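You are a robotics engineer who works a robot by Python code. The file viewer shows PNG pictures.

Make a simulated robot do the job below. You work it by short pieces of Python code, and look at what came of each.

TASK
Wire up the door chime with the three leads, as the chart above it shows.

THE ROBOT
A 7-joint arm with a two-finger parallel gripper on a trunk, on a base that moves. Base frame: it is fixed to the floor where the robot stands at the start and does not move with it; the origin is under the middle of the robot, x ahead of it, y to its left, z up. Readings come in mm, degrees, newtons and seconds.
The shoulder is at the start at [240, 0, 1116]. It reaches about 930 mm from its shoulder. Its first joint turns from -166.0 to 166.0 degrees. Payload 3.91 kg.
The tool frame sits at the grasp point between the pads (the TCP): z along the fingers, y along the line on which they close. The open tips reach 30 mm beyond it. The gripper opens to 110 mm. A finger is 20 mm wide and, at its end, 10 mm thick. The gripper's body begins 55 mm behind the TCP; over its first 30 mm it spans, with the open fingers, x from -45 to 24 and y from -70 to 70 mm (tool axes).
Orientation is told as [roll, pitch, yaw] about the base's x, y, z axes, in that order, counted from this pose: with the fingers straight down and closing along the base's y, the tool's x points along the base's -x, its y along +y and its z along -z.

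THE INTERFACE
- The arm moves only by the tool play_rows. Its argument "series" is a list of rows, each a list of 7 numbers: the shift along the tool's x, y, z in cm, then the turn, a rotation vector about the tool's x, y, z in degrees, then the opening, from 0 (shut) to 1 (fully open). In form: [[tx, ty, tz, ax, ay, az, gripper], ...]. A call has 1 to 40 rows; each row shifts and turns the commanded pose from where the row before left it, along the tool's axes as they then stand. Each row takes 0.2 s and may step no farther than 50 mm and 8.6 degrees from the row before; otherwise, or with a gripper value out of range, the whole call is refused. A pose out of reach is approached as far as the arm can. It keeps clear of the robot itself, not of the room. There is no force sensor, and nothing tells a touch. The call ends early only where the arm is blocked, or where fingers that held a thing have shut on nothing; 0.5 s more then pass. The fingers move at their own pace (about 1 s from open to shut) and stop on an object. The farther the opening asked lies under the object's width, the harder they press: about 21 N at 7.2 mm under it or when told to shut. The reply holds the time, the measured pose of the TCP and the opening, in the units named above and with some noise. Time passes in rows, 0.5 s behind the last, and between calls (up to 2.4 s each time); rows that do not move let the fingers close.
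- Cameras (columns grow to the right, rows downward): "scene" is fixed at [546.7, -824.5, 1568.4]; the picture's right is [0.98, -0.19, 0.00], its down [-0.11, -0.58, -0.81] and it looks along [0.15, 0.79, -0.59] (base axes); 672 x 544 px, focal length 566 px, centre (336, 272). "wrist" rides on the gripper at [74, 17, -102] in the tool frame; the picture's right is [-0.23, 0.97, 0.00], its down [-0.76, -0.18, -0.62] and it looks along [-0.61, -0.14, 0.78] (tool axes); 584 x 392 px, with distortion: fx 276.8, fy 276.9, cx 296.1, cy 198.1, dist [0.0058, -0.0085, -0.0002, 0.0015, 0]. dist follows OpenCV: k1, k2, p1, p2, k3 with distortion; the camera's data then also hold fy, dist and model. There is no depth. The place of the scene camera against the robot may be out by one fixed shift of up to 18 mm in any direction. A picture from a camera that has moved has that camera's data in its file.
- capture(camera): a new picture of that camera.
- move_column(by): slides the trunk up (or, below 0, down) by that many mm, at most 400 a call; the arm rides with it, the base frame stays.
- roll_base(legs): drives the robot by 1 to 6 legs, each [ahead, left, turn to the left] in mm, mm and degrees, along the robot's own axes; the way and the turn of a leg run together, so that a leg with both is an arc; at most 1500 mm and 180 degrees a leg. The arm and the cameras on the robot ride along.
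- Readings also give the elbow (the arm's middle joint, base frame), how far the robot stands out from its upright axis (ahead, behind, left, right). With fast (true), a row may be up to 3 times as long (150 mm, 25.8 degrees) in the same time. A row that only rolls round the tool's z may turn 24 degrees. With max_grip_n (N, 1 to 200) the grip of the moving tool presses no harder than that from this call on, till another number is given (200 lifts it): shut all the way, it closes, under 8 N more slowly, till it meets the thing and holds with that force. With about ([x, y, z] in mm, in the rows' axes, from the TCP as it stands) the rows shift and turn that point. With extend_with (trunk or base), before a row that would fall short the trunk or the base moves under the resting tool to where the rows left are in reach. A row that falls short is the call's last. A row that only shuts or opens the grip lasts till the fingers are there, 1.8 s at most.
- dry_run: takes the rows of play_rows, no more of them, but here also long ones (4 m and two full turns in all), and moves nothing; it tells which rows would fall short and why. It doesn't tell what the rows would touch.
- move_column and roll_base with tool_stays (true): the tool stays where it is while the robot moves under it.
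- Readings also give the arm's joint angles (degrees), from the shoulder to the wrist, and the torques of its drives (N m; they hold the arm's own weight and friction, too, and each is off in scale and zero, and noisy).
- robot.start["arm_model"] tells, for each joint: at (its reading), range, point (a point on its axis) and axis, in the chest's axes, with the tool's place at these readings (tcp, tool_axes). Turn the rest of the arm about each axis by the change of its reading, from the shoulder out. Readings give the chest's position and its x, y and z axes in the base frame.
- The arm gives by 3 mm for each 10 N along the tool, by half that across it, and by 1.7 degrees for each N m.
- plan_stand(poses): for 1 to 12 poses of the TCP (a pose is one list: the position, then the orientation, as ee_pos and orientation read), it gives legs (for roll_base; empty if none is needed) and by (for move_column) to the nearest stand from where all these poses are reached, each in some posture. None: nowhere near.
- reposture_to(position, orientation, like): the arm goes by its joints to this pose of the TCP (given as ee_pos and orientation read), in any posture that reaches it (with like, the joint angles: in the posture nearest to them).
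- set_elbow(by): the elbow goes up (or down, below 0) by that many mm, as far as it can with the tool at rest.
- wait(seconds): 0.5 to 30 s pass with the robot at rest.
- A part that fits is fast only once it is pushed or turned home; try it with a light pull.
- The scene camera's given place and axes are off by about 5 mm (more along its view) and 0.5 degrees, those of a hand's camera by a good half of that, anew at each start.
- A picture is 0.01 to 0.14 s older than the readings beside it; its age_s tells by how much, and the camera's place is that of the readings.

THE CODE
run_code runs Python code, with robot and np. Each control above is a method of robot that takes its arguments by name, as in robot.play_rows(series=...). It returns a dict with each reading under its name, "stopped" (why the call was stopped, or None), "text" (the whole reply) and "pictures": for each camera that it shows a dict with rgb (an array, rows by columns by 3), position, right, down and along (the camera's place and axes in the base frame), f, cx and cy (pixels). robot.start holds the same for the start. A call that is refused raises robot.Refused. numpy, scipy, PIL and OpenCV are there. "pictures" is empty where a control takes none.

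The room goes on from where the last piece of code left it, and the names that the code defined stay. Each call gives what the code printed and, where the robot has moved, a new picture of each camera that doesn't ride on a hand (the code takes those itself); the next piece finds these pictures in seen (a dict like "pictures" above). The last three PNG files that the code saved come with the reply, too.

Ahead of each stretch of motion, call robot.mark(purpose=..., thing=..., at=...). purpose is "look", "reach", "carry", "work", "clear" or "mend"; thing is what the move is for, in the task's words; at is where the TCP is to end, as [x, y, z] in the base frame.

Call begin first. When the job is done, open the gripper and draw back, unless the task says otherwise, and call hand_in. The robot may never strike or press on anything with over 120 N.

Request:
begin()

```text
The code runs in /workdir/runs/start0.
clock: 0.0
ee_pos: [486.6, -336.1, 1000.3]
orientation: [0.0, 0.0, 0.1]
grip_width: 109.8
joint angles: [-6.7, 99.6, 81.6, 119.0, 77.6, 92.6, 66.7]
joint torques: [-0.98, 13.39, -8.51, -2.23, 0.02, 0.05, 0.0]
elbow: [595.9, 5.9, 1181.7]
trunk travel left (down, up): [-631.0, 52.0]
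robot x, y, heading: [0.1, 3.1, 0.4]
stands out: [665.0, 340.0, 340.0, 407.0]
chest position: [140.4, -0.1, 1116.0]
chest axes: [[1.0, 0.0, 0.0], [0.0, 1.0, 0.0], [0.0, 0.0, 1.0]]
at 0 s; pictures: scene
```

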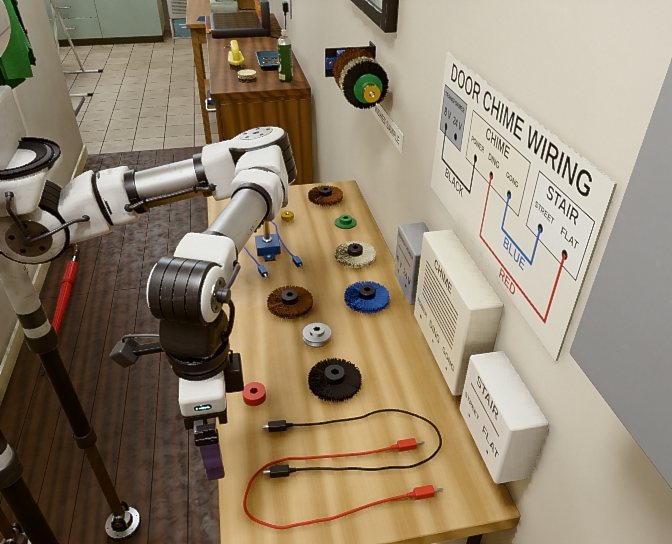

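```python
import json, cv2
from PIL import Image
st=robot.start
for k,v in st.items():
    if k!='pictures': print(k, v)
print({k:{a:(b if a!='rgb' else b.shape) for a,b in v.items()} for k,v in st['pictures'].items()})
s=robot.capture(camera='scene'); w=robot.capture(camera='wrist')
print(w['text'])
S0=s['pictures']['scene']; W0=w['pictures']['wrist']
print({a:b for a,b in W0.items() if a!='rgb'})
def save(img,name,box=None,k=1):
    im=Image.fromarray(np.asarray(img).astype(np.uint8))
    if box: im=im.crop(box)
    if k!=1: im=im.resize((int(im.width*k),int(im.height*k)),Image.BICUBIC)
    im.save(name)
save(S0['rgb'],'a.png',(380,40,672,500),3)
save(S0['rgb'],'b.png',(190,170,480,544),3)
save(W0['rgb'],'c.png',None,2)
```

```text
stopped None
text clock: 0.0
ee_pos: [486.6, -336.1, 1000.3]
orientation: [0.0, 0.0, 0.1]
grip_width: 109.8
joint angles: [-6.7, 99.6, 81.6, 119.0, 77.6, 92.6, 66.7]
joint torques: [-0.98, 13.39, -8.51, -2.23, 0.02, 0.05, 0.0]
elbow: [595.9, 5.9, 1181.7]
trunk travel left (down, up): [-631.0, 52.0]
robot x, y, heading: [0.1, 3.1, 0.4]
stands out: [665.0, 340.0, 340.0, 407.0]
chest position: [140.4, -0.1, 1116.0]
chest axes: [[1.0, 0.0, 0.0], [0.0, 1.0, 0.0], [0.0, 0.0, 1.0]]
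clock 0.0
ee_pos [486.6, -336.1, 1000.3]
orientation [0.0, 0.0, 0.1]
grip_width 109.8
joint angles [-6.7, 99.6, 81.6, 119.0, 77.6, 92.6, 66.7]
joint torques [-0.98, 13.39, -8.51, -2.23, 0.02, 0.05, 0.0]
elbow [595.9, 5.9, 1181.7]
trunk travel left (down, up) [-631.0, 52.0]
robot x, y, heading [0.1, 3.1, 0.4]
stands out [665.0, 340.0, 340.0, 407.0]
chest position [140.4, -0.1, 1116.0]
chest axes [[1.0, 0.0, 0.0], [0.0, 1.0, 0.0], [0.0, 0.0, 1.0]]
arm_model {'at': [-6.73, 99.57, 81.6, 119.03, 77.56, 92.6, 66.71], 'range': [[-164.0, 164.0], [-66.0, 124.0], [-147.0, 147.0], [2.0, 147.0], [-164.0, 164.0], [-115.0, 115.0], [-172.0, 172.0]], 'point': [[100.0, 0.0, 100.0], [100.0, 0.0, 0.0], [205.8, 12.5, 17.9], [455.8, 6.8, 64.9], [442.1, -112.2, 77.7], [345.4, -336.8, 88.8], [345.4, -336.8, 18.8]], 'axis': [[0.0, 0.0, -1.0], [0.1172, -0.9931, 0.0], [0.9793, 0.1156, 0.1662], [0.1804, -0.1259, -0.9755], [-0.395, -0.9176, 0.0453], [0.9185, -0.3954, 0.0], [0.0, 0.0, -1.0]], 'slides': [False, False, False, False, False, False, False], 'tcp': [345.4, -336.8, -116.2], 'tool_axes': [[-1.0, 0.0001, 0.0], [0.0001, 1.0, 0.0], [0.0, 0.0, -1.0]]}
{'scene': {'position': array([ 546.7, -824.5, 1568.4]), 'right': array([ 0.9816, -0.191 ,  0.    ]), 'down': array([-0.113 , -0.5807, -0.8062]), 'along': array([ 0.154 ,  0.7914, -0.5916]), 'f': 565.7, 'cx': 336.0, 'cy': 272.0, 'age_s': 0.031, 'rgb': (544, 672, 3)}, 'wrist': {'position': array([ 412. , -318.8, 1101.2]), 'right': array([ 0.2275,  0.9738, -0.001 ]), 'down': array([ 0.762 , -0.1773,  0.6228]), 'along': array([ 0.6063, -0.1424, -0.7824]), 'f': 276.8, 'cx': 296.1, 'cy': 198.1, 'fy': 276.9, 'dist': array([ 0.0058, -0.0085, -0.0002,  0.0015,  0.    ]), 'model': 'radial', 'age_s': 0.054, 'rgb': (392, 584, 3)}}
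taken
{'position': array([ 412. , -318.8, 1101.2]), 'right': array([ 0.2275,  0.9738, -0.001 ]), 'down': array([ 0.762 , -0.1773,  0.6228]), 'along': array([ 0.6063, -0.1424, -0.7824]), 'f': 276.8, 'cx': 296.1, 'cy': 198.1, 'fy': 276.9, 'dist': array([ 0.0058, -0.0085, -0.0002,  0.0015,  0.    ]), 'model': 'radial', 'age_s': 0.054}
at 0 s; pictures: a.png, b.png, c.png
```

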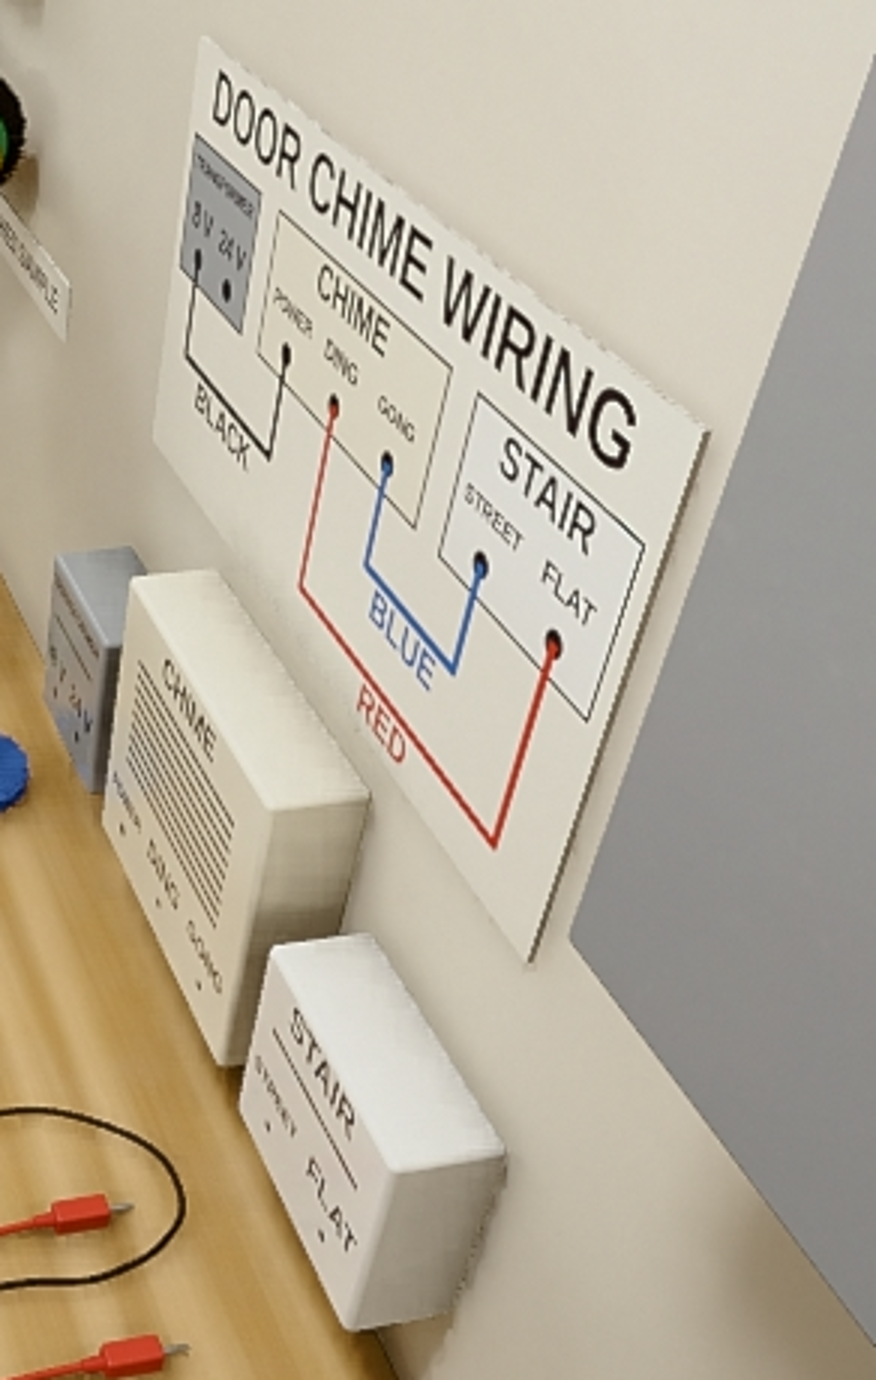

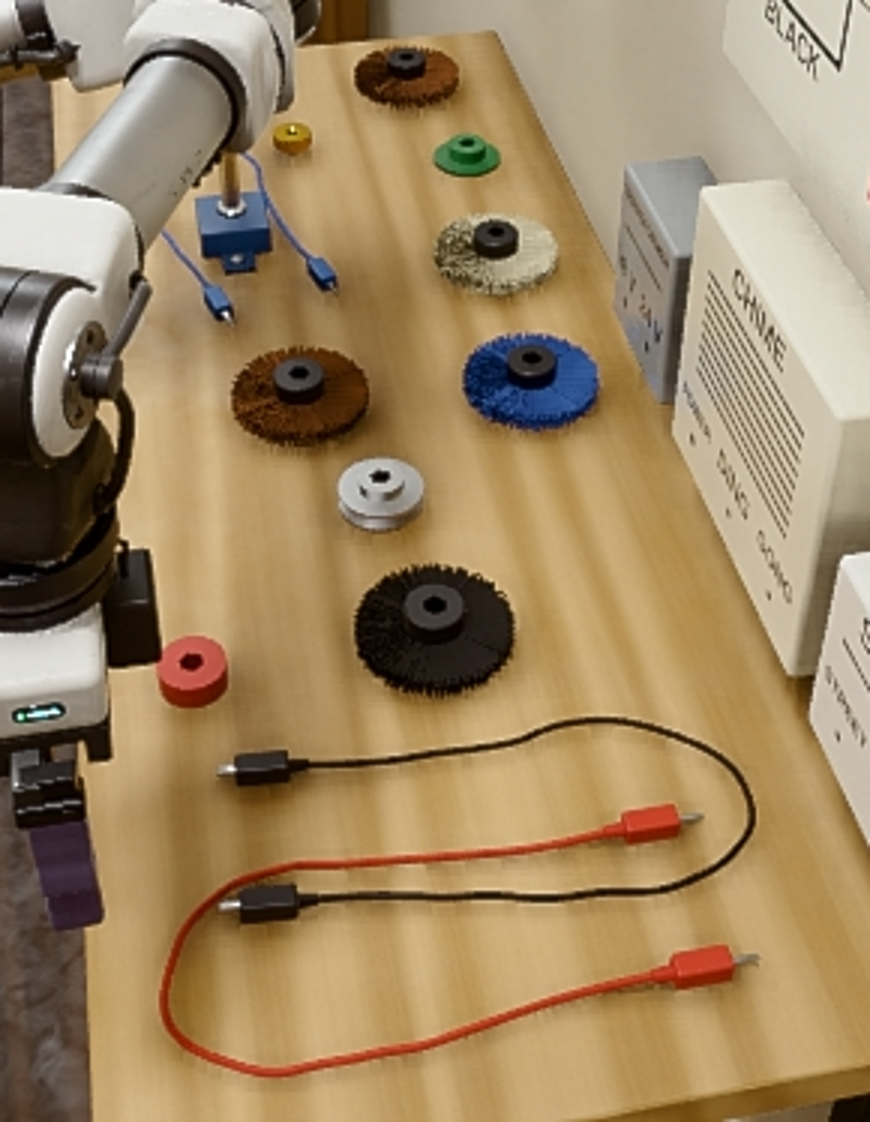

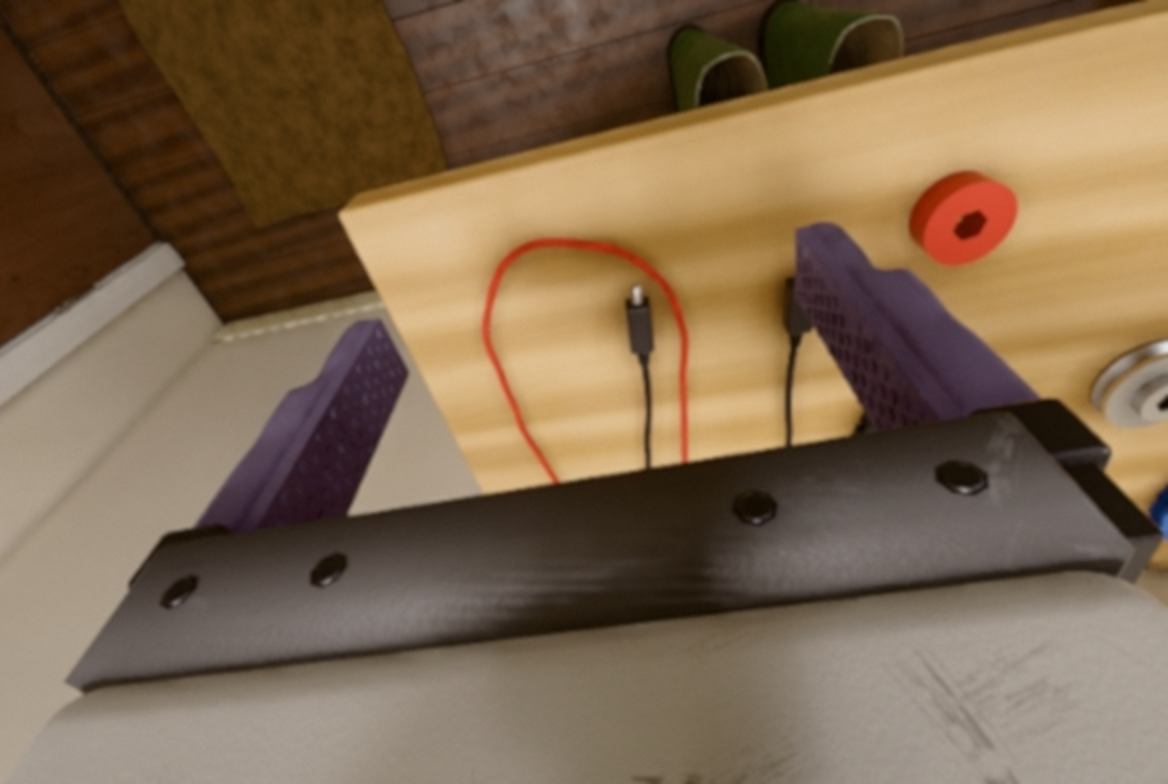

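```python
from scipy.spatial.transform import Rotation as Rot
def ray(P,u,v):
    if 'dist' in P:
        K=np.array([[P['f'],0,P['cx']],[0,P['fy'],P['cy']],[0,0,1.]])
        x,y=cv2.undistortPoints(np.array([[[u,v]]],float),K,np.array(P['dist']))[0,0]
    else: x,y=(u-P['cx'])/P['f'],(v-P['cy'])/P['f']
    d=np.array(P['right'])*x+np.array(P['down'])*y+np.array(P['along'])
    return np.array(P['position'],float),d/np.linalg.norm(d)
def proj(P,X):
    X=np.atleast_2d(np.array(X,float))-P['position']
    c=np.stack([X@P['right'],X@P['down'],X@P['along']],1)
    if 'dist' in P:
        K=np.array([[P['f'],0,P['cx']],[0,P['fy'],P['cy']],[0,0,1.]])
        return cv2.projectPoints(c,np.zeros(3),np.zeros(3),K,np.array(P['dist']))[0][:,0].squeeze()
    return (c[:,:2]/c[:,2:]*P['f']+[P['cx'],P['cy']]).squeeze()
def tri(obs):
    A=np.zeros((3,3));b=np.zeros(3);R=[]
    for P,u,v in obs:
        o,d=ray(P,u,v);M=np.eye(3)-np.outer(d,d);A+=M;b+=M@o;R.append((o,M))
    X=np.linalg.solve(A,b)
    return X,[round(float(np.linalg.norm(M@(X-o))),1) for o,M in R]
def onpl(P,u,v,ax,val):
    o,d=ray(P,u,v);return o+d*(val-o[ax])/d[ax]
def avg(cam,n=8):
    Ps=[robot.capture(camera=cam)['pictures'][cam] for i in range(n)]
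    P=dict(Ps[0]);P['rgb']=np.mean([p['rgb'].astype(float) for p in Ps],0)
    for k in ['position','right','down','along']: P[k]=np.mean([p[k] for p in Ps],0)
    return P
from PIL import ImageDraw
def zoom(P,box,k,name,step=10,pts=None,gain=1,gamma=1):
    img=P['rgb'] if isinstance(P,dict) else P
    img=np.clip(255*(np.asarray(img,float)/255)**gamma*gain,0,255)
    im=Image.fromarray(img.astype(np.uint8)).crop(box); im=im.resize((im.width*k,im.height*k),Image.BICUBIC)
    d=ImageDraw.Draw(im)
    for u in range((box[0]//step+1)*step,box[2],step):
        x=(u-box[0]+.5)*k; d.line([x,0,x,8],fill=(0,255,0)); d.text((x+2,8),str(u),fill=(0,160,0))
    for v in range((box[1]//step+1)*step,box[3],step):
        y=(v-box[1]+.5)*k; d.line([0,y,8,y],fill=(0,255,0)); d.text((10,y-4),str(v),fill=(0,160,0))
    if pts is not None:
        for u,v in np.atleast_2d(pts):
            x=(u-box[0]+.5)*k;y=(v-box[1]+.5)*k; d.line([x-4,y,x+4,y],fill=(0,255,255)); d.line([x,y-4,x,y+4],fill=(0,255,255))
    if name: im.save(name)
    return im
np.set_printoptions(precision=2,suppress=True)
S0=avg('scene');W0=avg('wrist')
print(robot.capture(camera='scene').keys())
print(tri([(S0,254,390.5),(W0,484.5,112)]))
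print(tri([(S0,263.5,471.5),(W0,318.5,143)]))
print(tri([(S0,279.5,470),(W0,319.5,163)]))
zoom(S0,(240,400,320,490),10,'a.png')
zoom(S0,(380,425,460,510),10,'b.png')
zoom(W0,(290,120,430,200),8,'c.png')
```

```text
dict_keys(['stopped', 'text', 'taken', 'pictures'])
(array([ 535.87, -183.58,  870.07]), [0.4, 0.4])
(array([ 538.21, -327.17,  857.06]), [1.3, 1.3])
(array([ 560.66, -329.92,  857.78]), [0.9, 0.9])
at 0 s; pictures: a.png, b.png, c.png
```

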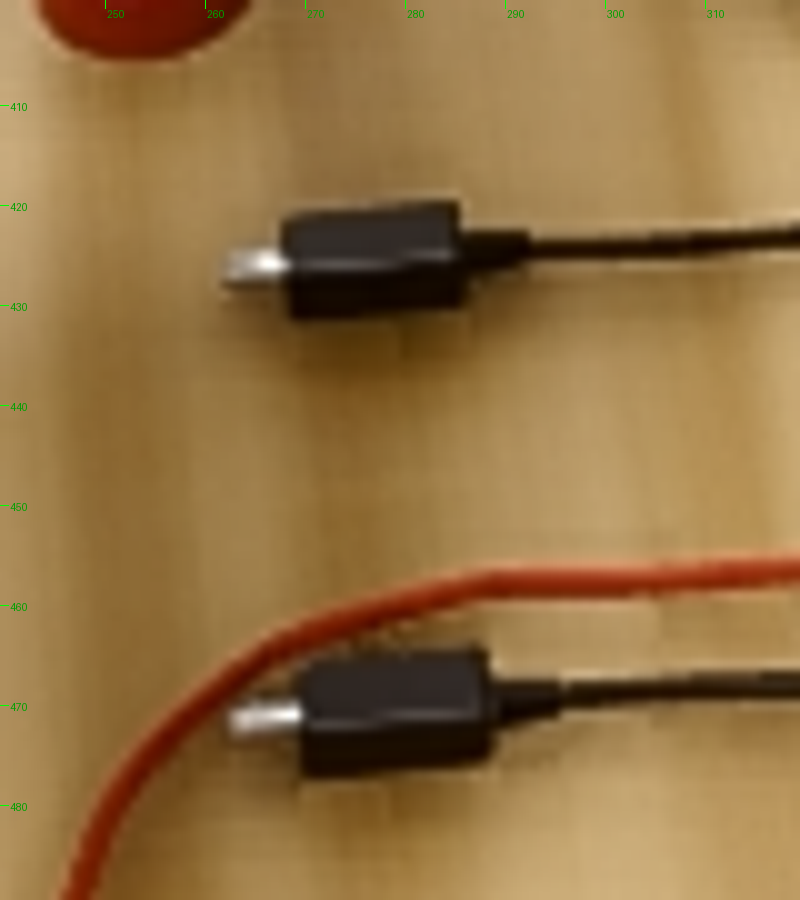

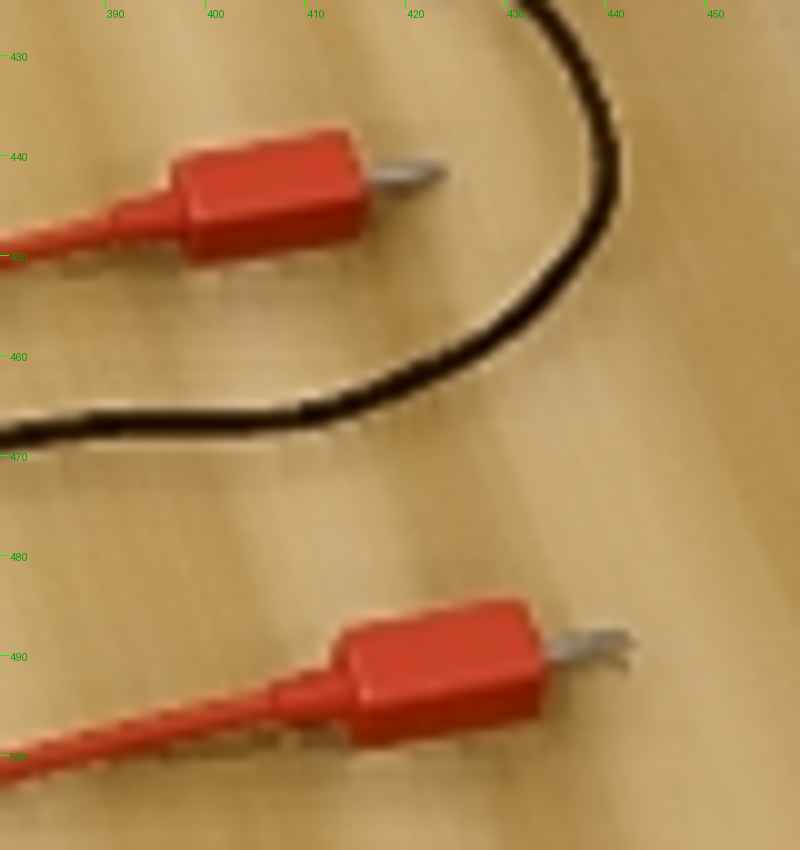

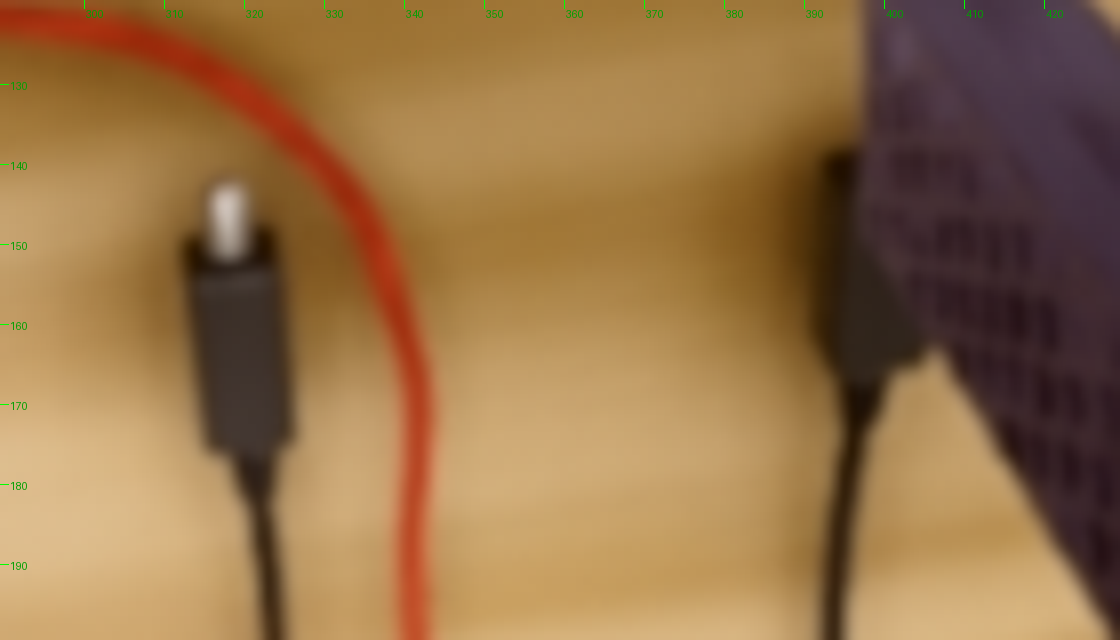

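```python
ZT=851
for n,(u,v) in dict(tab_far_r=(355.5,180),tab_near_r=(520,517),tab_near_l=(221,543),tab_far_l=(207,197),tab_near=(340,543)).items(): print(n,onpl(S0,u,v,2,ZT))
for n,(u,v) in dict(k1tip=(262,426),k1rear=(285.5,425),k2tip=(262.5,471.3),k2rear=(288.5,469.5),r1tip=(424,441.7),r1rear=(397.5,445.5),r2tip=(443,488.8),r2rear=(413.5,493.5),b1tip=(267,277.5),b1rear=(260.5,266),b2tip=(302.5,267.5),b2rear=(295,257),spindle=(268,250),redwheel=(254,394),blackbrush=(335,380),pulley=(317,336),brown=(290,301),blue=(367,297),white=(355,254)).items(): print(n,onpl(S0,u,v,2,ZT+6))
print(onpl(W0,170,107,2,ZT),onpl(W0,583,5,2,ZT),onpl(W0,240,246,2,ZT))
zoom(S0,(385,215,475,335),9,'a.png')
zoom(S0,(410,310,560,495),6,'b.png')
zoom(S0,(225,195,325,290),10,'c.png')
```

```text
tab_far_r [867.96 545.31 851.  ]
tab_near_r [ 870.29 -460.16  851.  ]
tab_near_l [ 473.57 -419.48  851.  ]
tab_far_l [465.51 525.22 851.  ]
tab_near [ 625.06 -448.96  851.  ]
k1tip [ 542.17 -247.1   857.  ]
k1rear [ 578.17 -252.15  857.  ]
k2tip [ 535.86 -327.58  857.  ]
k2rear [ 572.88 -331.77  857.  ]
r1tip [ 779.55 -323.04  857.  ]
r1rear [ 738.41 -322.    857.  ]
r2tip [ 780.81 -403.68  857.  ]
r2rear [ 738.21 -402.76  857.  ]
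b1tip [586.07 135.66 857.  ]
b1rear [576.22 179.73 857.  ]
b2tip [664.34 156.96 857.  ]
b2rear [653.81 199.32 857.  ]
spindle [598.   238.25 857.  ]
redwheel [ 534.94 -179.66  857.  ]
blackbrush [ 671.41 -174.78  857.  ]
pulley [659.48 -61.73 857.  ]
brown [623.57  49.02 857.  ]
blue [776.71  32.12 857.  ]
white [786.24 185.46 857.  ]
[ 475.84 -452.73  851.  ] [ 475.06 -114.33  851.  ] [ 668.73 -456.29  851.  ]
at 0 s; pictures: a.png, b.png, c.png
```

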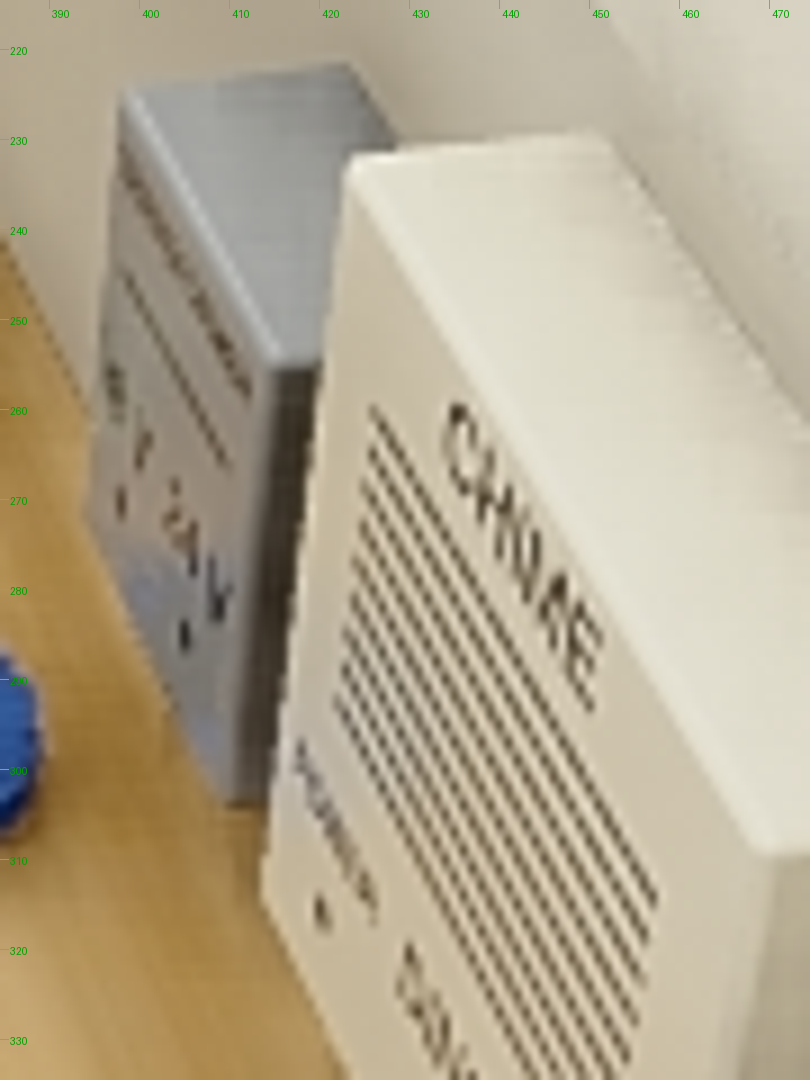

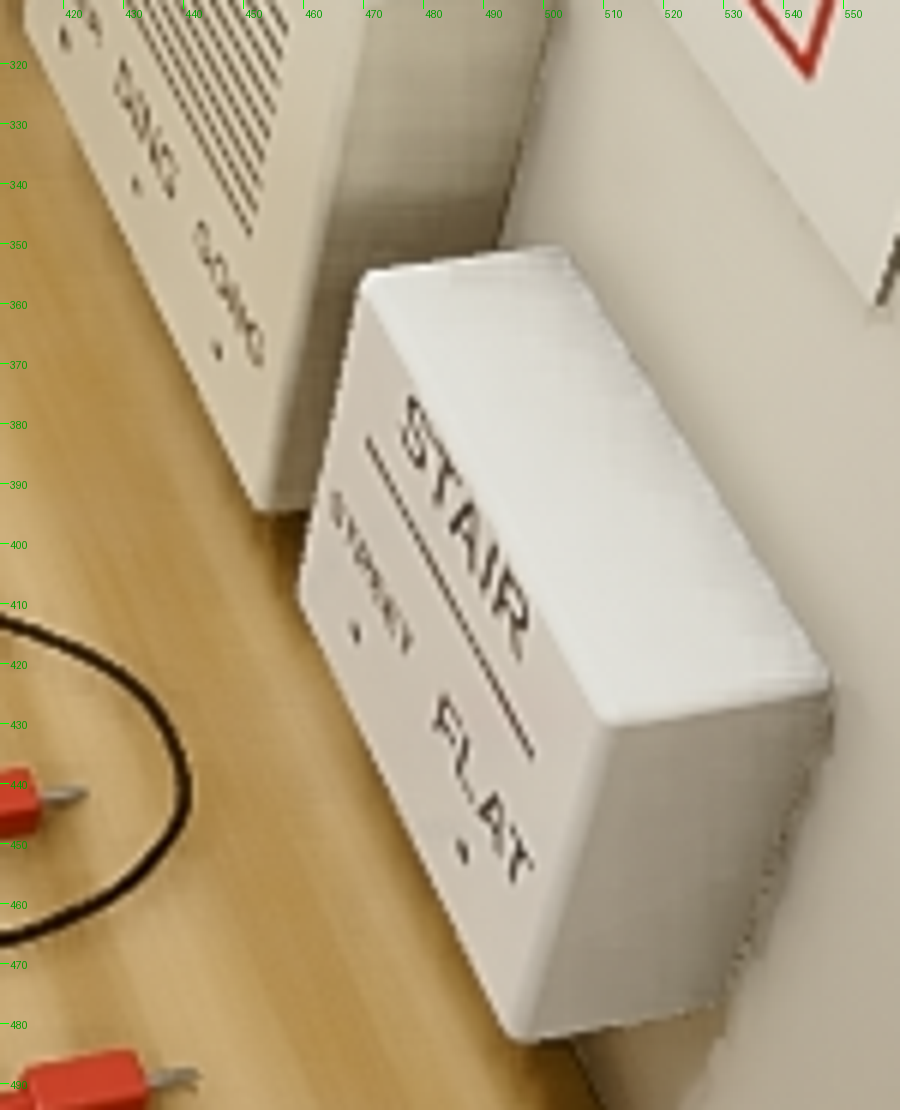

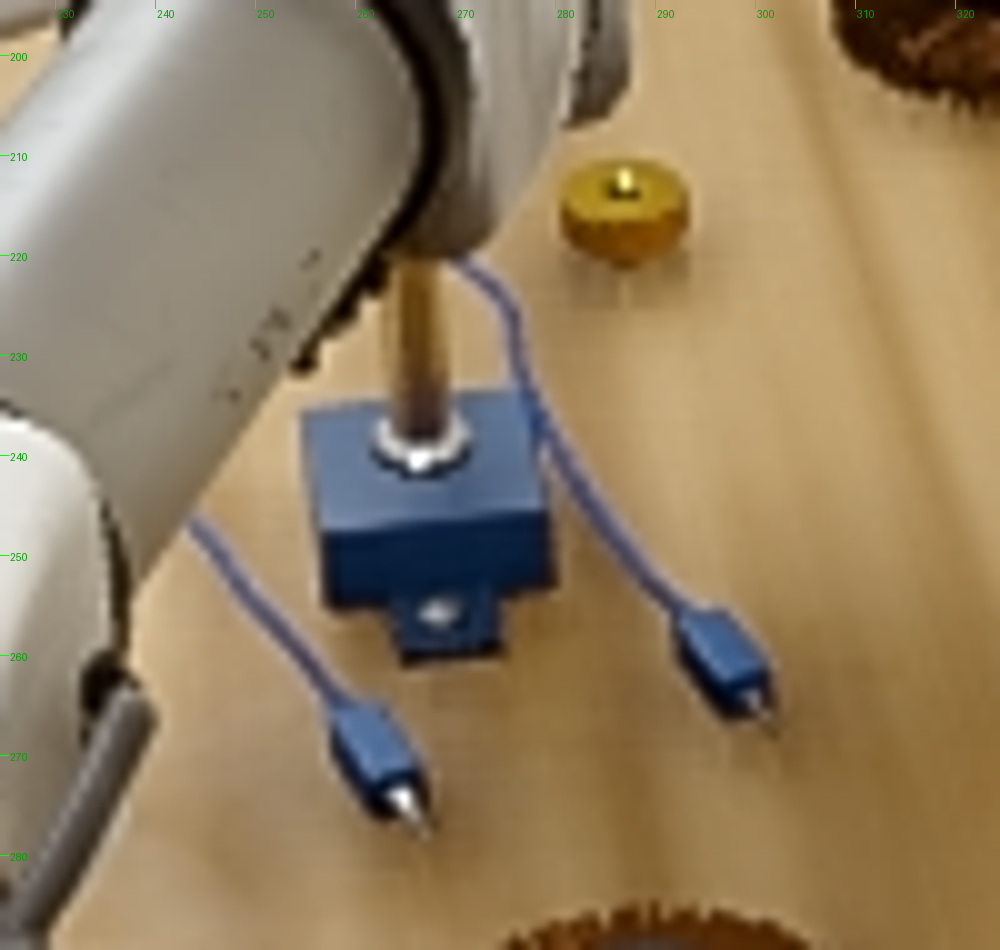

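```python
sock_px=dict(V8=(397.9,270.3),V24=(404.8,285),POWER=(420.2,315.7),DING=(432,340.3),GONG=(445.8,367.7),STREET=(468.7,414.8),FLAT=(486.5,451.3))
for xw in (872,880,890):
    print('wall',xw)
    a=onpl(S0,548,423,0,xw); b=onpl(S0,510,429.5,2,a[2]); print(' stair top',a,b,onpl(S0,503,350,0,xw),onpl(S0,469,354.5,2,a[2]))
    a2=onpl(S0,451,229,0,xw); b2=onpl(S0,423,232,2,a2[2]); print(' chime top',a2,b2)
    a3=onpl(S0,423,221.5,0,xw); b3=onpl(S0,398,224.5,2,a3[2]); print(' trafo top',a3,b3)
    for n,(u,v) in sock_px.items(): print('  ',n,onpl(S0,u,v,0,b[0]))
    print('  chart',[onpl(S0,u,v,0,xw-3) for u,v in [(447,52),(615,183),(556,360),(431,186)]])
    print('  wall spindle',onpl(S0,372,50,0,xw))
zoom(S0,(90,110,310,490),3,'a.png',20)
zoom(S0,(300,0,460,170),5,'b.png',20)
zoom(S0,(425,75,525,215),8,'c.png',20)
```

```text
wall 872
 stair top [ 872.   -450.83 1034.64] [ 824.33 -451.04 1034.64] [ 872.   -326.94 1034.51] [ 823.9  -326.39 1034.64]
 chime top [ 872.   -108.83 1092.03] [ 825.57 -108.87 1092.03]
 trafo top [ 872.     15.84 1031.86] [ 824.31   14.48 1031.86]
   V8 [824.33  -5.4  943.47]
   V24 [824.33 -50.59 942.85]
   POWER [ 824.33 -140.26  945.36]
   DING [ 824.33 -201.4   945.24]
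   GONG [ 824.33 -264.74  947.3 ]
   STREET [ 824.33 -356.23  947.87]
   FLAT [ 824.33 -417.18  948.39]
  chart [array([ 869.  ,  -15.96, 1338.93]), array([ 869.  , -437.01, 1340.02]), array([ 869.  , -434.64, 1122.42]), array([ 869.  ,  -11.51, 1118.52])]
  wall spindle [ 872.    431.65 1225.13]
wall 880
 stair top [ 880.   -441.64 1021.51] [ 831.16 -441.86 1021.51] [ 880.   -314.7  1021.39] [ 830.72 -314.14 1021.51]
 chime top [ 880.    -91.23 1080.31] [ 832.43  -91.27 1080.31]
 trafo top [ 880.     36.51 1018.67] [ 831.13   35.11 1018.67]
   V8 [831.16  14.75 928.1 ]
   V24 [831.16 -31.56 927.46]
   POWER [ 831.16 -123.43  930.04]
   DING [ 831.16 -186.07  929.92]
   GONG [ 831.16 -250.97  932.03]
   STREET [ 831.16 -344.71  932.6 ]
   FLAT [ 831.16 -407.16  933.15]
  chart [array([ 877.  ,    4.1 , 1333.23]), array([ 877.  , -427.39, 1334.35]), array([ 877.  , -424.96, 1111.35]), array([ 877.  ,    8.67, 1107.35])]
  wall spindle [ 880.    462.55 1216.69]
wall 890
 stair top [ 890.   -430.15 1005.1 ] [ 839.69 -430.38 1005.1 ] [ 890.   -299.41 1004.97] [ 839.24 -298.83 1005.1 ]
 chime top [ 890.    -69.23 1065.67] [ 841.    -69.28 1065.67]
 trafo top [ 890.     62.34 1002.17] [ 839.67   60.9  1002.17]
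   V8 [839.69  39.93 908.89]
   V24 [839.69  -7.77 908.24]
   POWER [ 839.69 -102.4   910.89]
   DING [ 839.69 -166.92  910.76]
   GONG [ 839.69 -233.77  912.93]
   STREET [ 839.69 -330.32  913.53]
   FLAT [ 839.69 -394.64  914.09]
  chart [array([ 887.  ,   29.19, 1326.11]), array([ 887.  , -415.37, 1327.27]), array([ 887.  , -412.86, 1097.51]), array([ 887.  ,   33.9 , 1093.39])]
  wall spindle [ 890.    501.16 1206.14]
at 0 s; pictures: a.png, b.png, c.png
```

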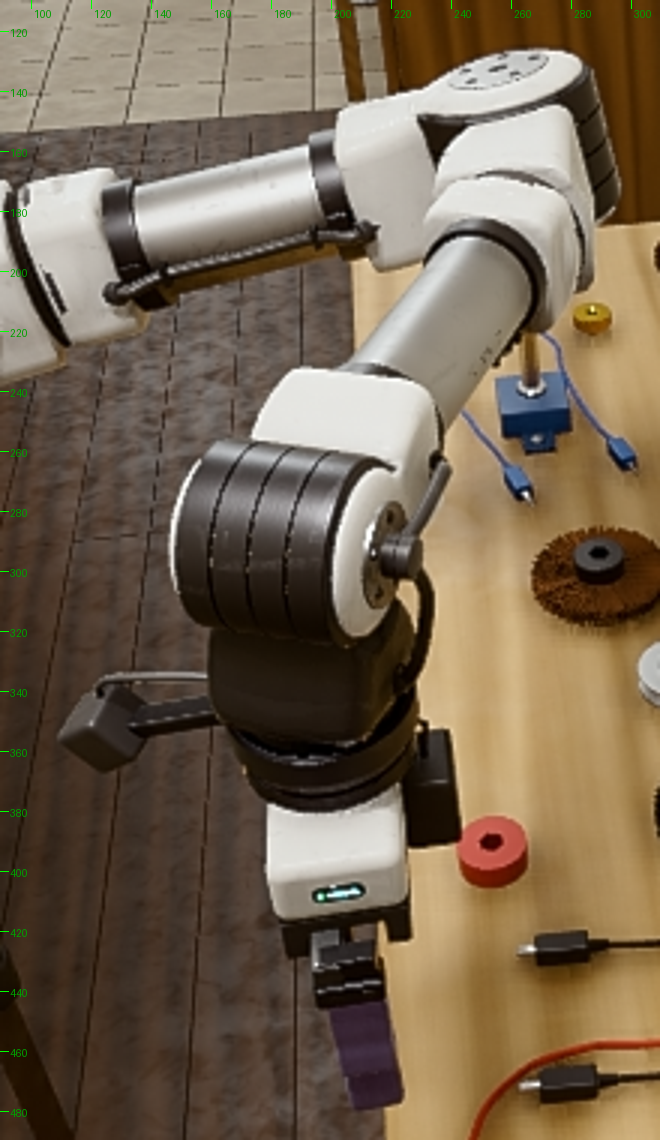

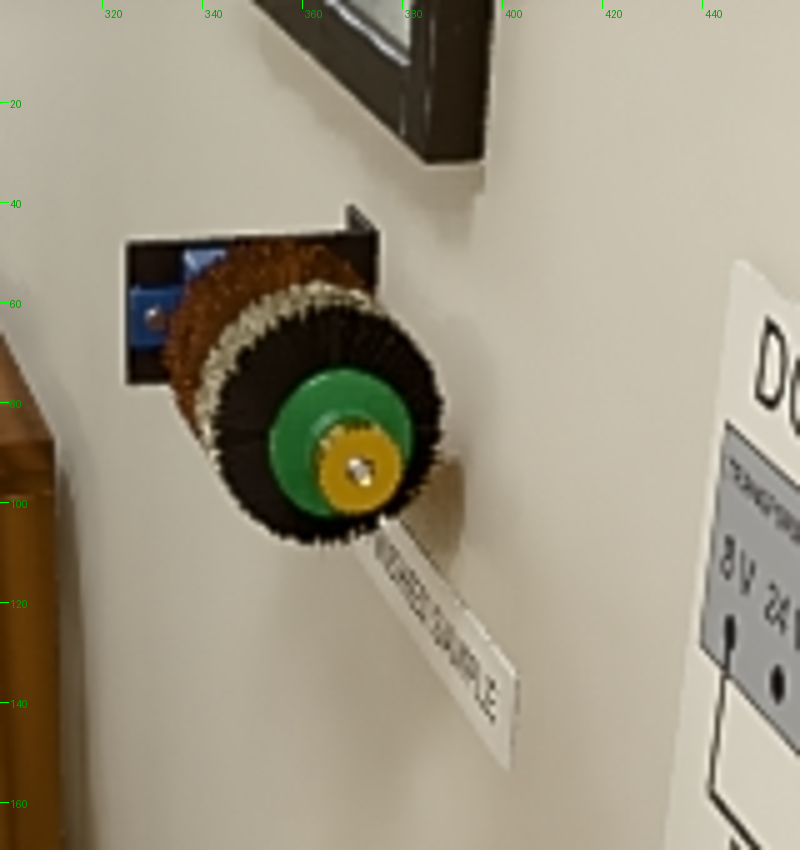

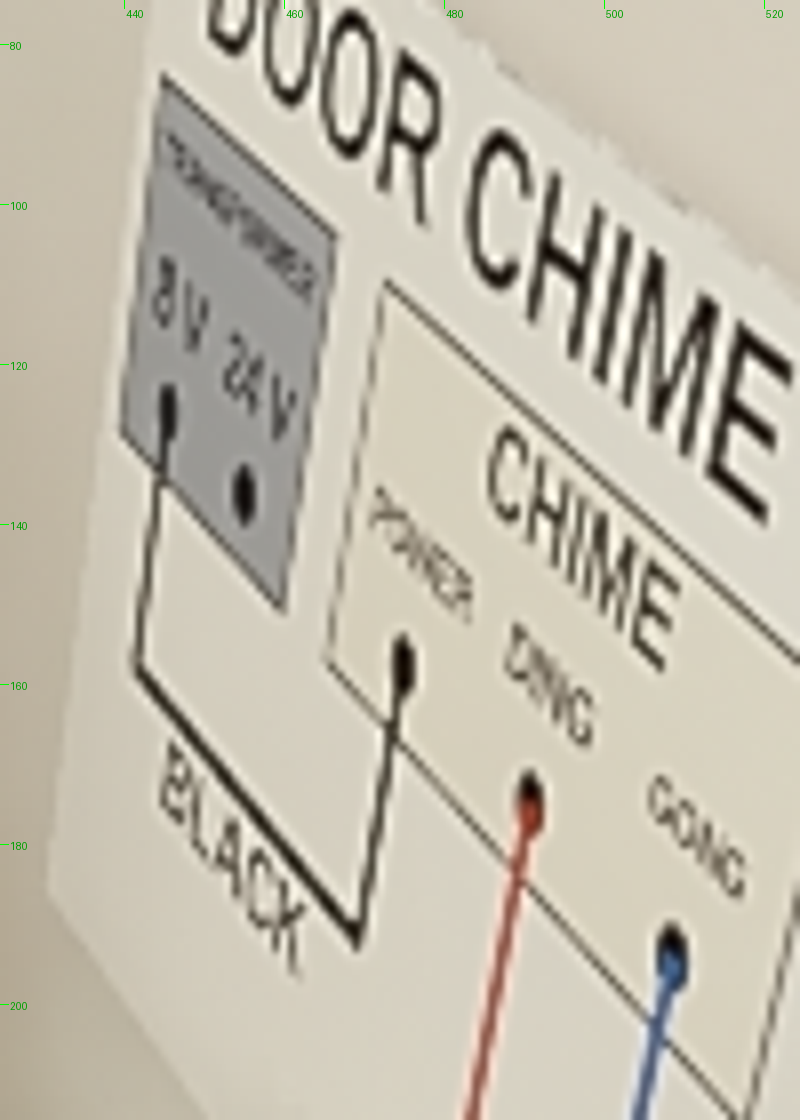

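```python
for i in range(5):
    p=robot.capture(camera='wrist')['pictures']['wrist']; print(p['position'],np.array(p['along'])*100,np.array(p['right'])*100,p['rgb'][200,300])
R0=np.diag([-1.,1,-1])
def o2R(o): return Rot.from_euler('xyz',o,degrees=True).as_matrix()@R0
def R2o(R): return Rot.from_matrix(R@R0.T).as_euler('xyz',degrees=True)
def fw(psi): return np.array([np.cos(np.radians(psi)),np.sin(np.radians(psi)),0])
UP=np.array([0,0,1.])
def Rg(psi,th):
    f=fw(psi);t=np.radians(th);z=f*np.sin(t)-UP*np.cos(t);x=f*np.cos(t)+UP*np.sin(t)
    return np.stack([x,np.cross(z,x),z],1)
def rows_from(p,R,poses):
    rows=[]
    for q,Q,g in poses:
        rows.append([float(a) for a in list(R.T@(q-p)/10)+list(Rot.from_matrix(R.T@Q).as_rotvec(degrees=True))+[np.clip(g/110,0,1)]]);p,R=q,Q
    return rows
p0=np.array(st['ee_pos']);Rs=o2R(st['orientation'])
print(Rs,Rg(180,0))
poses=[(np.array([600,-335,930.]),Rg(174,45),30),(np.array([578,-332,881.]),Rg(174,45),30),(np.array([600,-320,1050.]),Rg(200,45),0),(np.array([620,-250,1080.]),Rg(260,45),0),(np.array([660,-120,1060.]),Rg(320,45),0),(np.array([740,15,980.]),Rg(360,45),0),(np.array([800,15,954.]),Rg(360,45),0)]
d=robot.dry_run(series=rows_from(p0,Rs,poses));print(d)
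pts=[p0+Rs@np.array([a,b,c]) for a in(-10,10) for b in(-55,55) for c in (30,0)]+[p0+Rs@np.array([24,b,-55]) for b in(-70,-60,60,70)]
zoom(W0,(0,60,584,392),2,'a.png',50,proj(W0,pts))
pts2=pts+[p0+Rs@np.array([-45,b,c]) for b in(-20,20) for c in (-85,-120)]+[W0['position']]
zoom(S0,(100,280,280,490),5,'b.png',20,proj(S0,pts2))
```

```text
[ 412.  -318.8 1101.2] [ 60.63 -14.24 -78.24] [22.75 97.38 -0.1 ] [211 171 114]
[ 412.  -318.8 1101.2] [ 60.63 -14.24 -78.24] [22.75 97.38 -0.1 ] [194 157 105]
[ 412.  -318.8 1101.2] [ 60.63 -14.24 -78.24] [22.75 97.38 -0.1 ] [187 151 101]
[ 412.  -318.8 1101.2] [ 60.63 -14.24 -78.24] [22.75 97.38 -0.1 ] [208 169 112]
[ 412.  -318.8 1101.2] [ 60.63 -14.24 -78.24] [22.75 97.38 -0.1 ] [219 177 119]
[[-1. -0.  0.]
 [-0.  1.  0.]
 [ 0.  0. -1.]] [[-1.  0. -0.]
 [ 0.  1.  0.]
 [ 0.  0. -1.]]
{'stopped': None, 'text': 'every row is in reach', 'every row is in reach': '', 'pictures': {}}
at 0 s; pictures: scene, a.png, b.png
```

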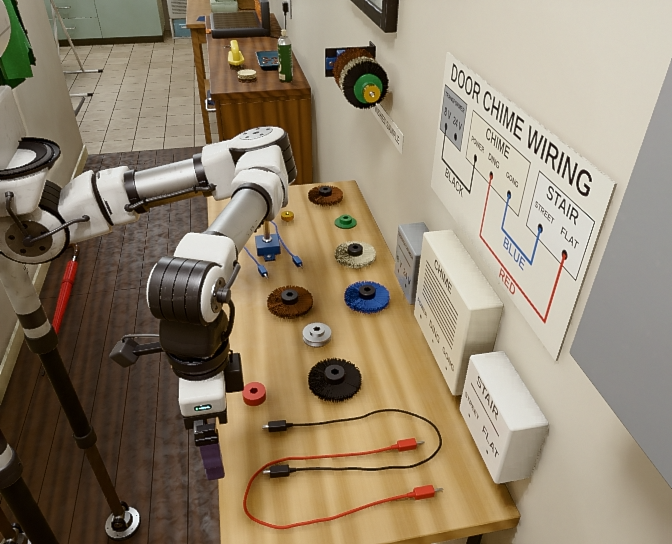

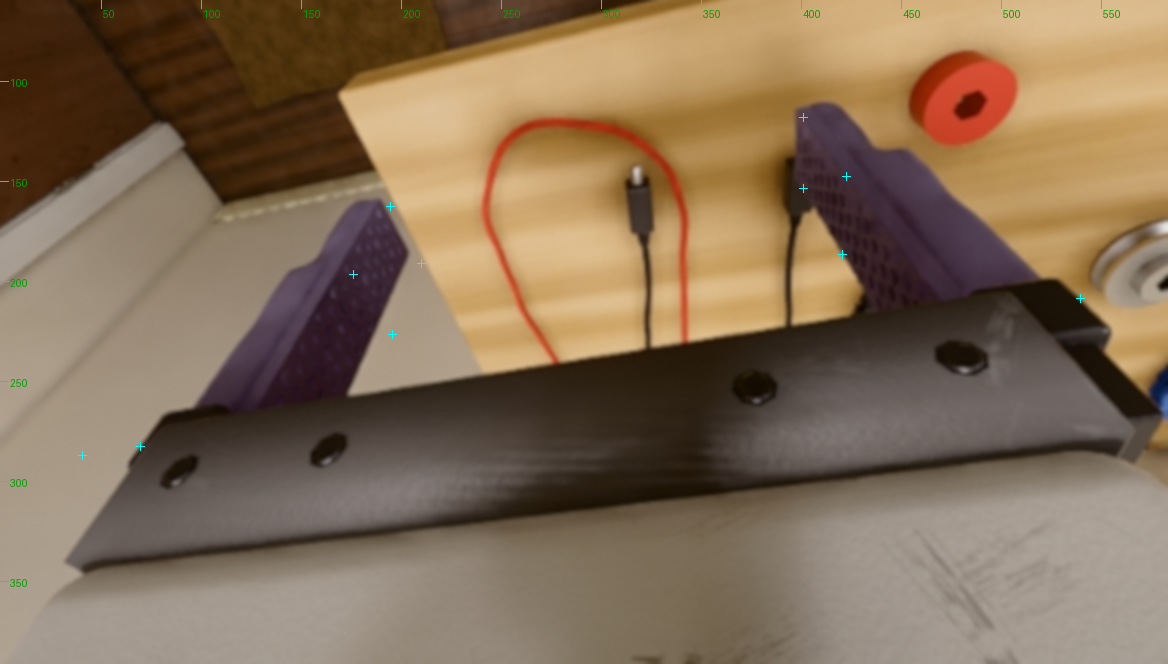

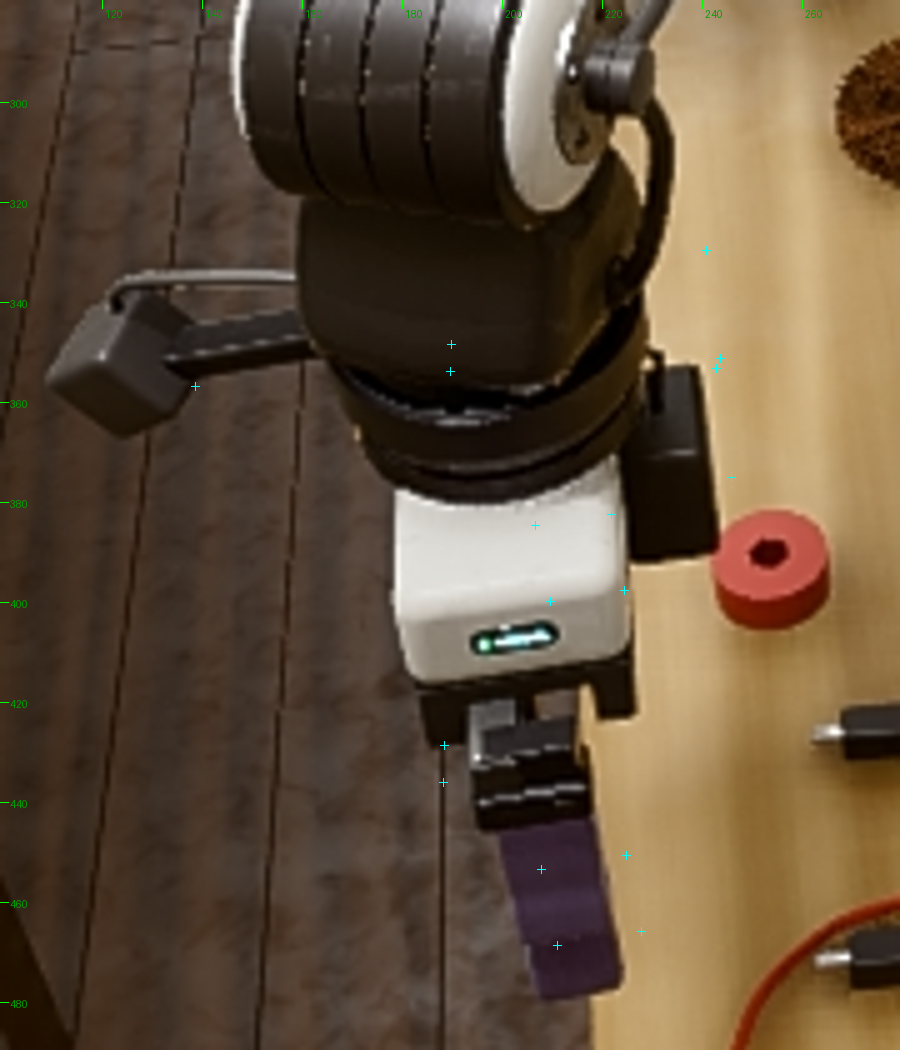

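```python
from scipy.interpolate import PchipInterpolator, CubicSpline
# commanded state: x,y,z,heading,lean,opening
cmd=np.array([486.2,-336.3,999.8,180.,0.,110.])
LOG=[];V=[]
def mkpath(way,v=150,w=38,ease=True,minrows=2,start=None):
    W=np.vstack([cmd if start is None else start]+[np.array(a,float) for a in way])
    dd=np.diff(W,axis=0)
    seg=np.maximum(np.maximum(np.linalg.norm(dd[:,:3],axis=1)/v,np.hypot(dd[:,3],dd[:,4])/w),1e-3)
    T=np.r_[0,np.cumsum(seg)]; sp=PchipInterpolator(T,W)
    tt=np.linspace(0,T[-1],600);X=sp(tt);dX=np.diff(X,axis=0)
    ds=np.maximum(np.maximum(np.linalg.norm(dX[:,:3],axis=1)/v,np.hypot(dX[:,3],dX[:,4])/w),1e-9)
    s=np.r_[0,np.cumsum(ds)]
    n=minrows
    while True:
        i=np.arange(n); wt=np.minimum(1,np.minimum((i+1)/3,(n-i)/3)) if ease else np.ones(n)
        if wt.sum()*0.2>=s[-1]: break
        n+=1
    return sp(np.interp(np.cumsum(wt)/wt.sum()*s[-1],s,tt))
def torows(path,start=None):
    c=cmd if start is None else start
    return rows_from(c[:3],Rg(c[3],c[4]),[(a[:3],Rg(a[3],a[4]),a[5]) for a in path])
def report(r):
    global last
    last=r;R=o2R(r['orientation'])
    e=Rot.from_matrix(R@Rg(cmd[3],cmd[4]).T).as_rotvec(degrees=True)
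    print('t',r['clock'],'cmd',cmd,'| pos',r['ee_pos'],'err',np.array(r['ee_pos'])-cmd[:3],'rot err',e,'grip',r['grip_width'],'stopped',r['stopped'])
    print('   q',r['joint angles'],'tau',r['joint torques'],'elbow',r['elbow'],'chest',r['chest position'])
    LOG.append((cmd.copy(),{k:v for k,v in r.items() if k!='pictures'}))
def go(way,v=150,w=38,minrows=2,ease=True,**kw):
    global cmd
    path=mkpath(way,v,w,ease,minrows)
    for i in range(0,len(path),40):
        part=path[i:i+40]
        r=robot.play_rows(series=torows(part),**kw);cmd=part[-1].copy()
        if r['stopped']: print(r['text']);break
    report(r);return r
def dry(way,start=None):
    print(robot.dry_run(series=torows(np.array(way,float),start))['text'])
def look(n=6):
    P=avg('wrist',n);P['cmd']=cmd.copy();P['ee']=np.array(last['ee_pos']);P['R']=o2R(last['orientation']);P['grip']=last['grip_width'];V.append(P)
    print('view',len(V)-1,'cam in tool',P['R'].T@(P['position']-P['ee']))
    return P
W0['cmd']=cmd.copy();W0['ee']=p0;W0['R']=Rs;W0['grip']=109.8;V.append(W0)
robot.mark(purpose='reach',thing='black lead, first plug',at=[578,-332,881])
r=go([[596,-334,950,174,45,44]])
print(r['pictures'].keys())
P=look();save(P['rgb'],'a.png',None,2)
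```

```text
t 2.1 cmd [ 596. -334.  950.  174.   45.   44.] | pos [593.6, -335.4, 949.2] err [-2.4 -1.4 -0.8] rot err [ 0.15  0.08 -0.04] grip 43.5 stopped None
   q [-3.0, 87.7, 90.2, 76.2, 49.7, 105.5, 107.0] tau [-0.31, 18.87, -8.26, -0.66, -0.86, 0.44, 0.04] elbow [602.0, -14.1, 1100.0] chest [139.9, 0.4, 1114.0]
dict_keys([])
view 1 cam in tool [  72.17   18.16 -103.47]
at 2 s; pictures: scene, a.png
```

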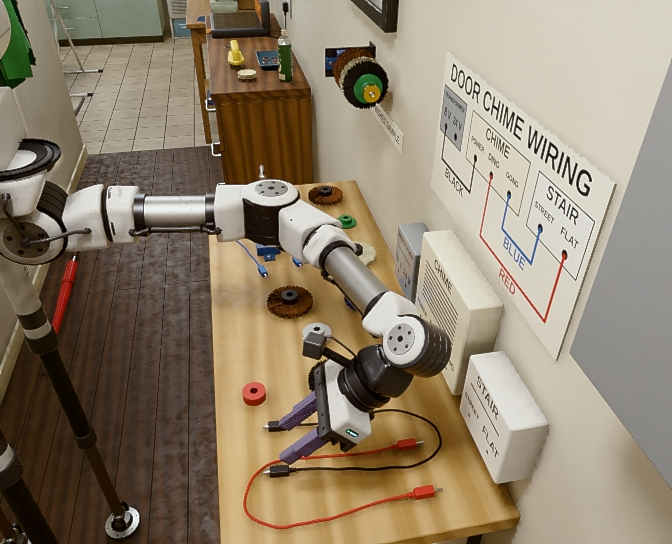

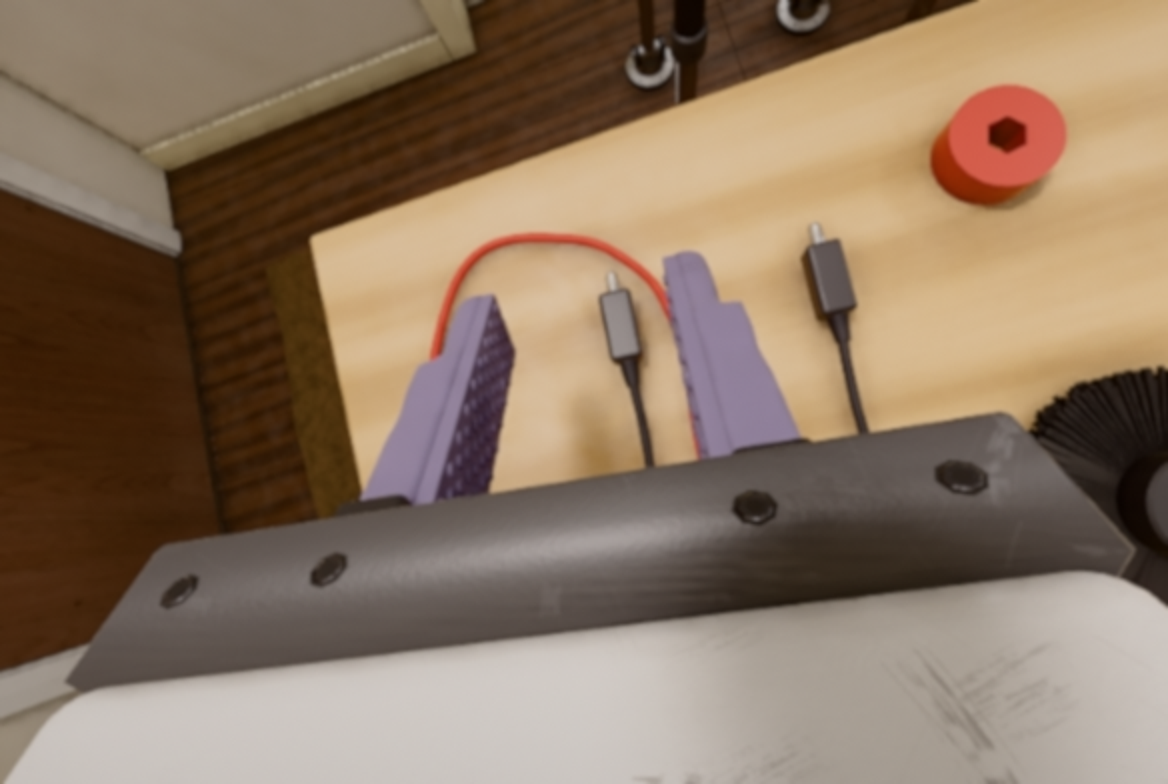

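```python
def Rc(P): 
    M=np.stack([P['right'],P['down'],P['along']],1);u,s,vt=np.linalg.svd(M);return u@vt
for P in V:
    Rt=Rg(*P['cmd'][3:5]);print(Rt.T@(P['position']-P['cmd'][:3]));print((Rt.T@Rc(P)).T*100)
S1=avg('scene')
o,d=ray(S1,262,166);print([o+d*(y-o[1])/d[1] for y in (230,250,270)])
print(onpl(S0,257,255,2,851),onpl(S0,280,253,2,851),onpl(S0,256.5,247.5,1,235),onpl(S0,266.5,239,2,875))
zoom(V[1],(280,100,440,200),7,'a.png')
zoom(V[1],(455,30,545,110),8,'b.png')
zoom(V[0],(440,70,530,150),8,'c.png')
```

```text
[  74.2   17.5 -101.4]
[[-22.75  97.38   0.1 ]
 [-76.2  -17.73 -62.28]
 [-60.63 -14.24  78.24]]
[  73.03   16.19 -101.48]
[[-22.68  97.39  -0.2 ]
 [-76.26 -17.89 -62.16]
 [-60.58 -13.94  78.33]]
[array([ 600.01,  230.  , 1066.3 ]), array([ 601.02,  250.  , 1056.77]), array([ 602.03,  270.  , 1047.25])]
[572.39 231.96 851.  ] [623.74 230.03 851.  ] [573.01 235.   869.07] [597.63 256.2  875.  ]
at 2 s; pictures: a.png, b.png, c.png
```

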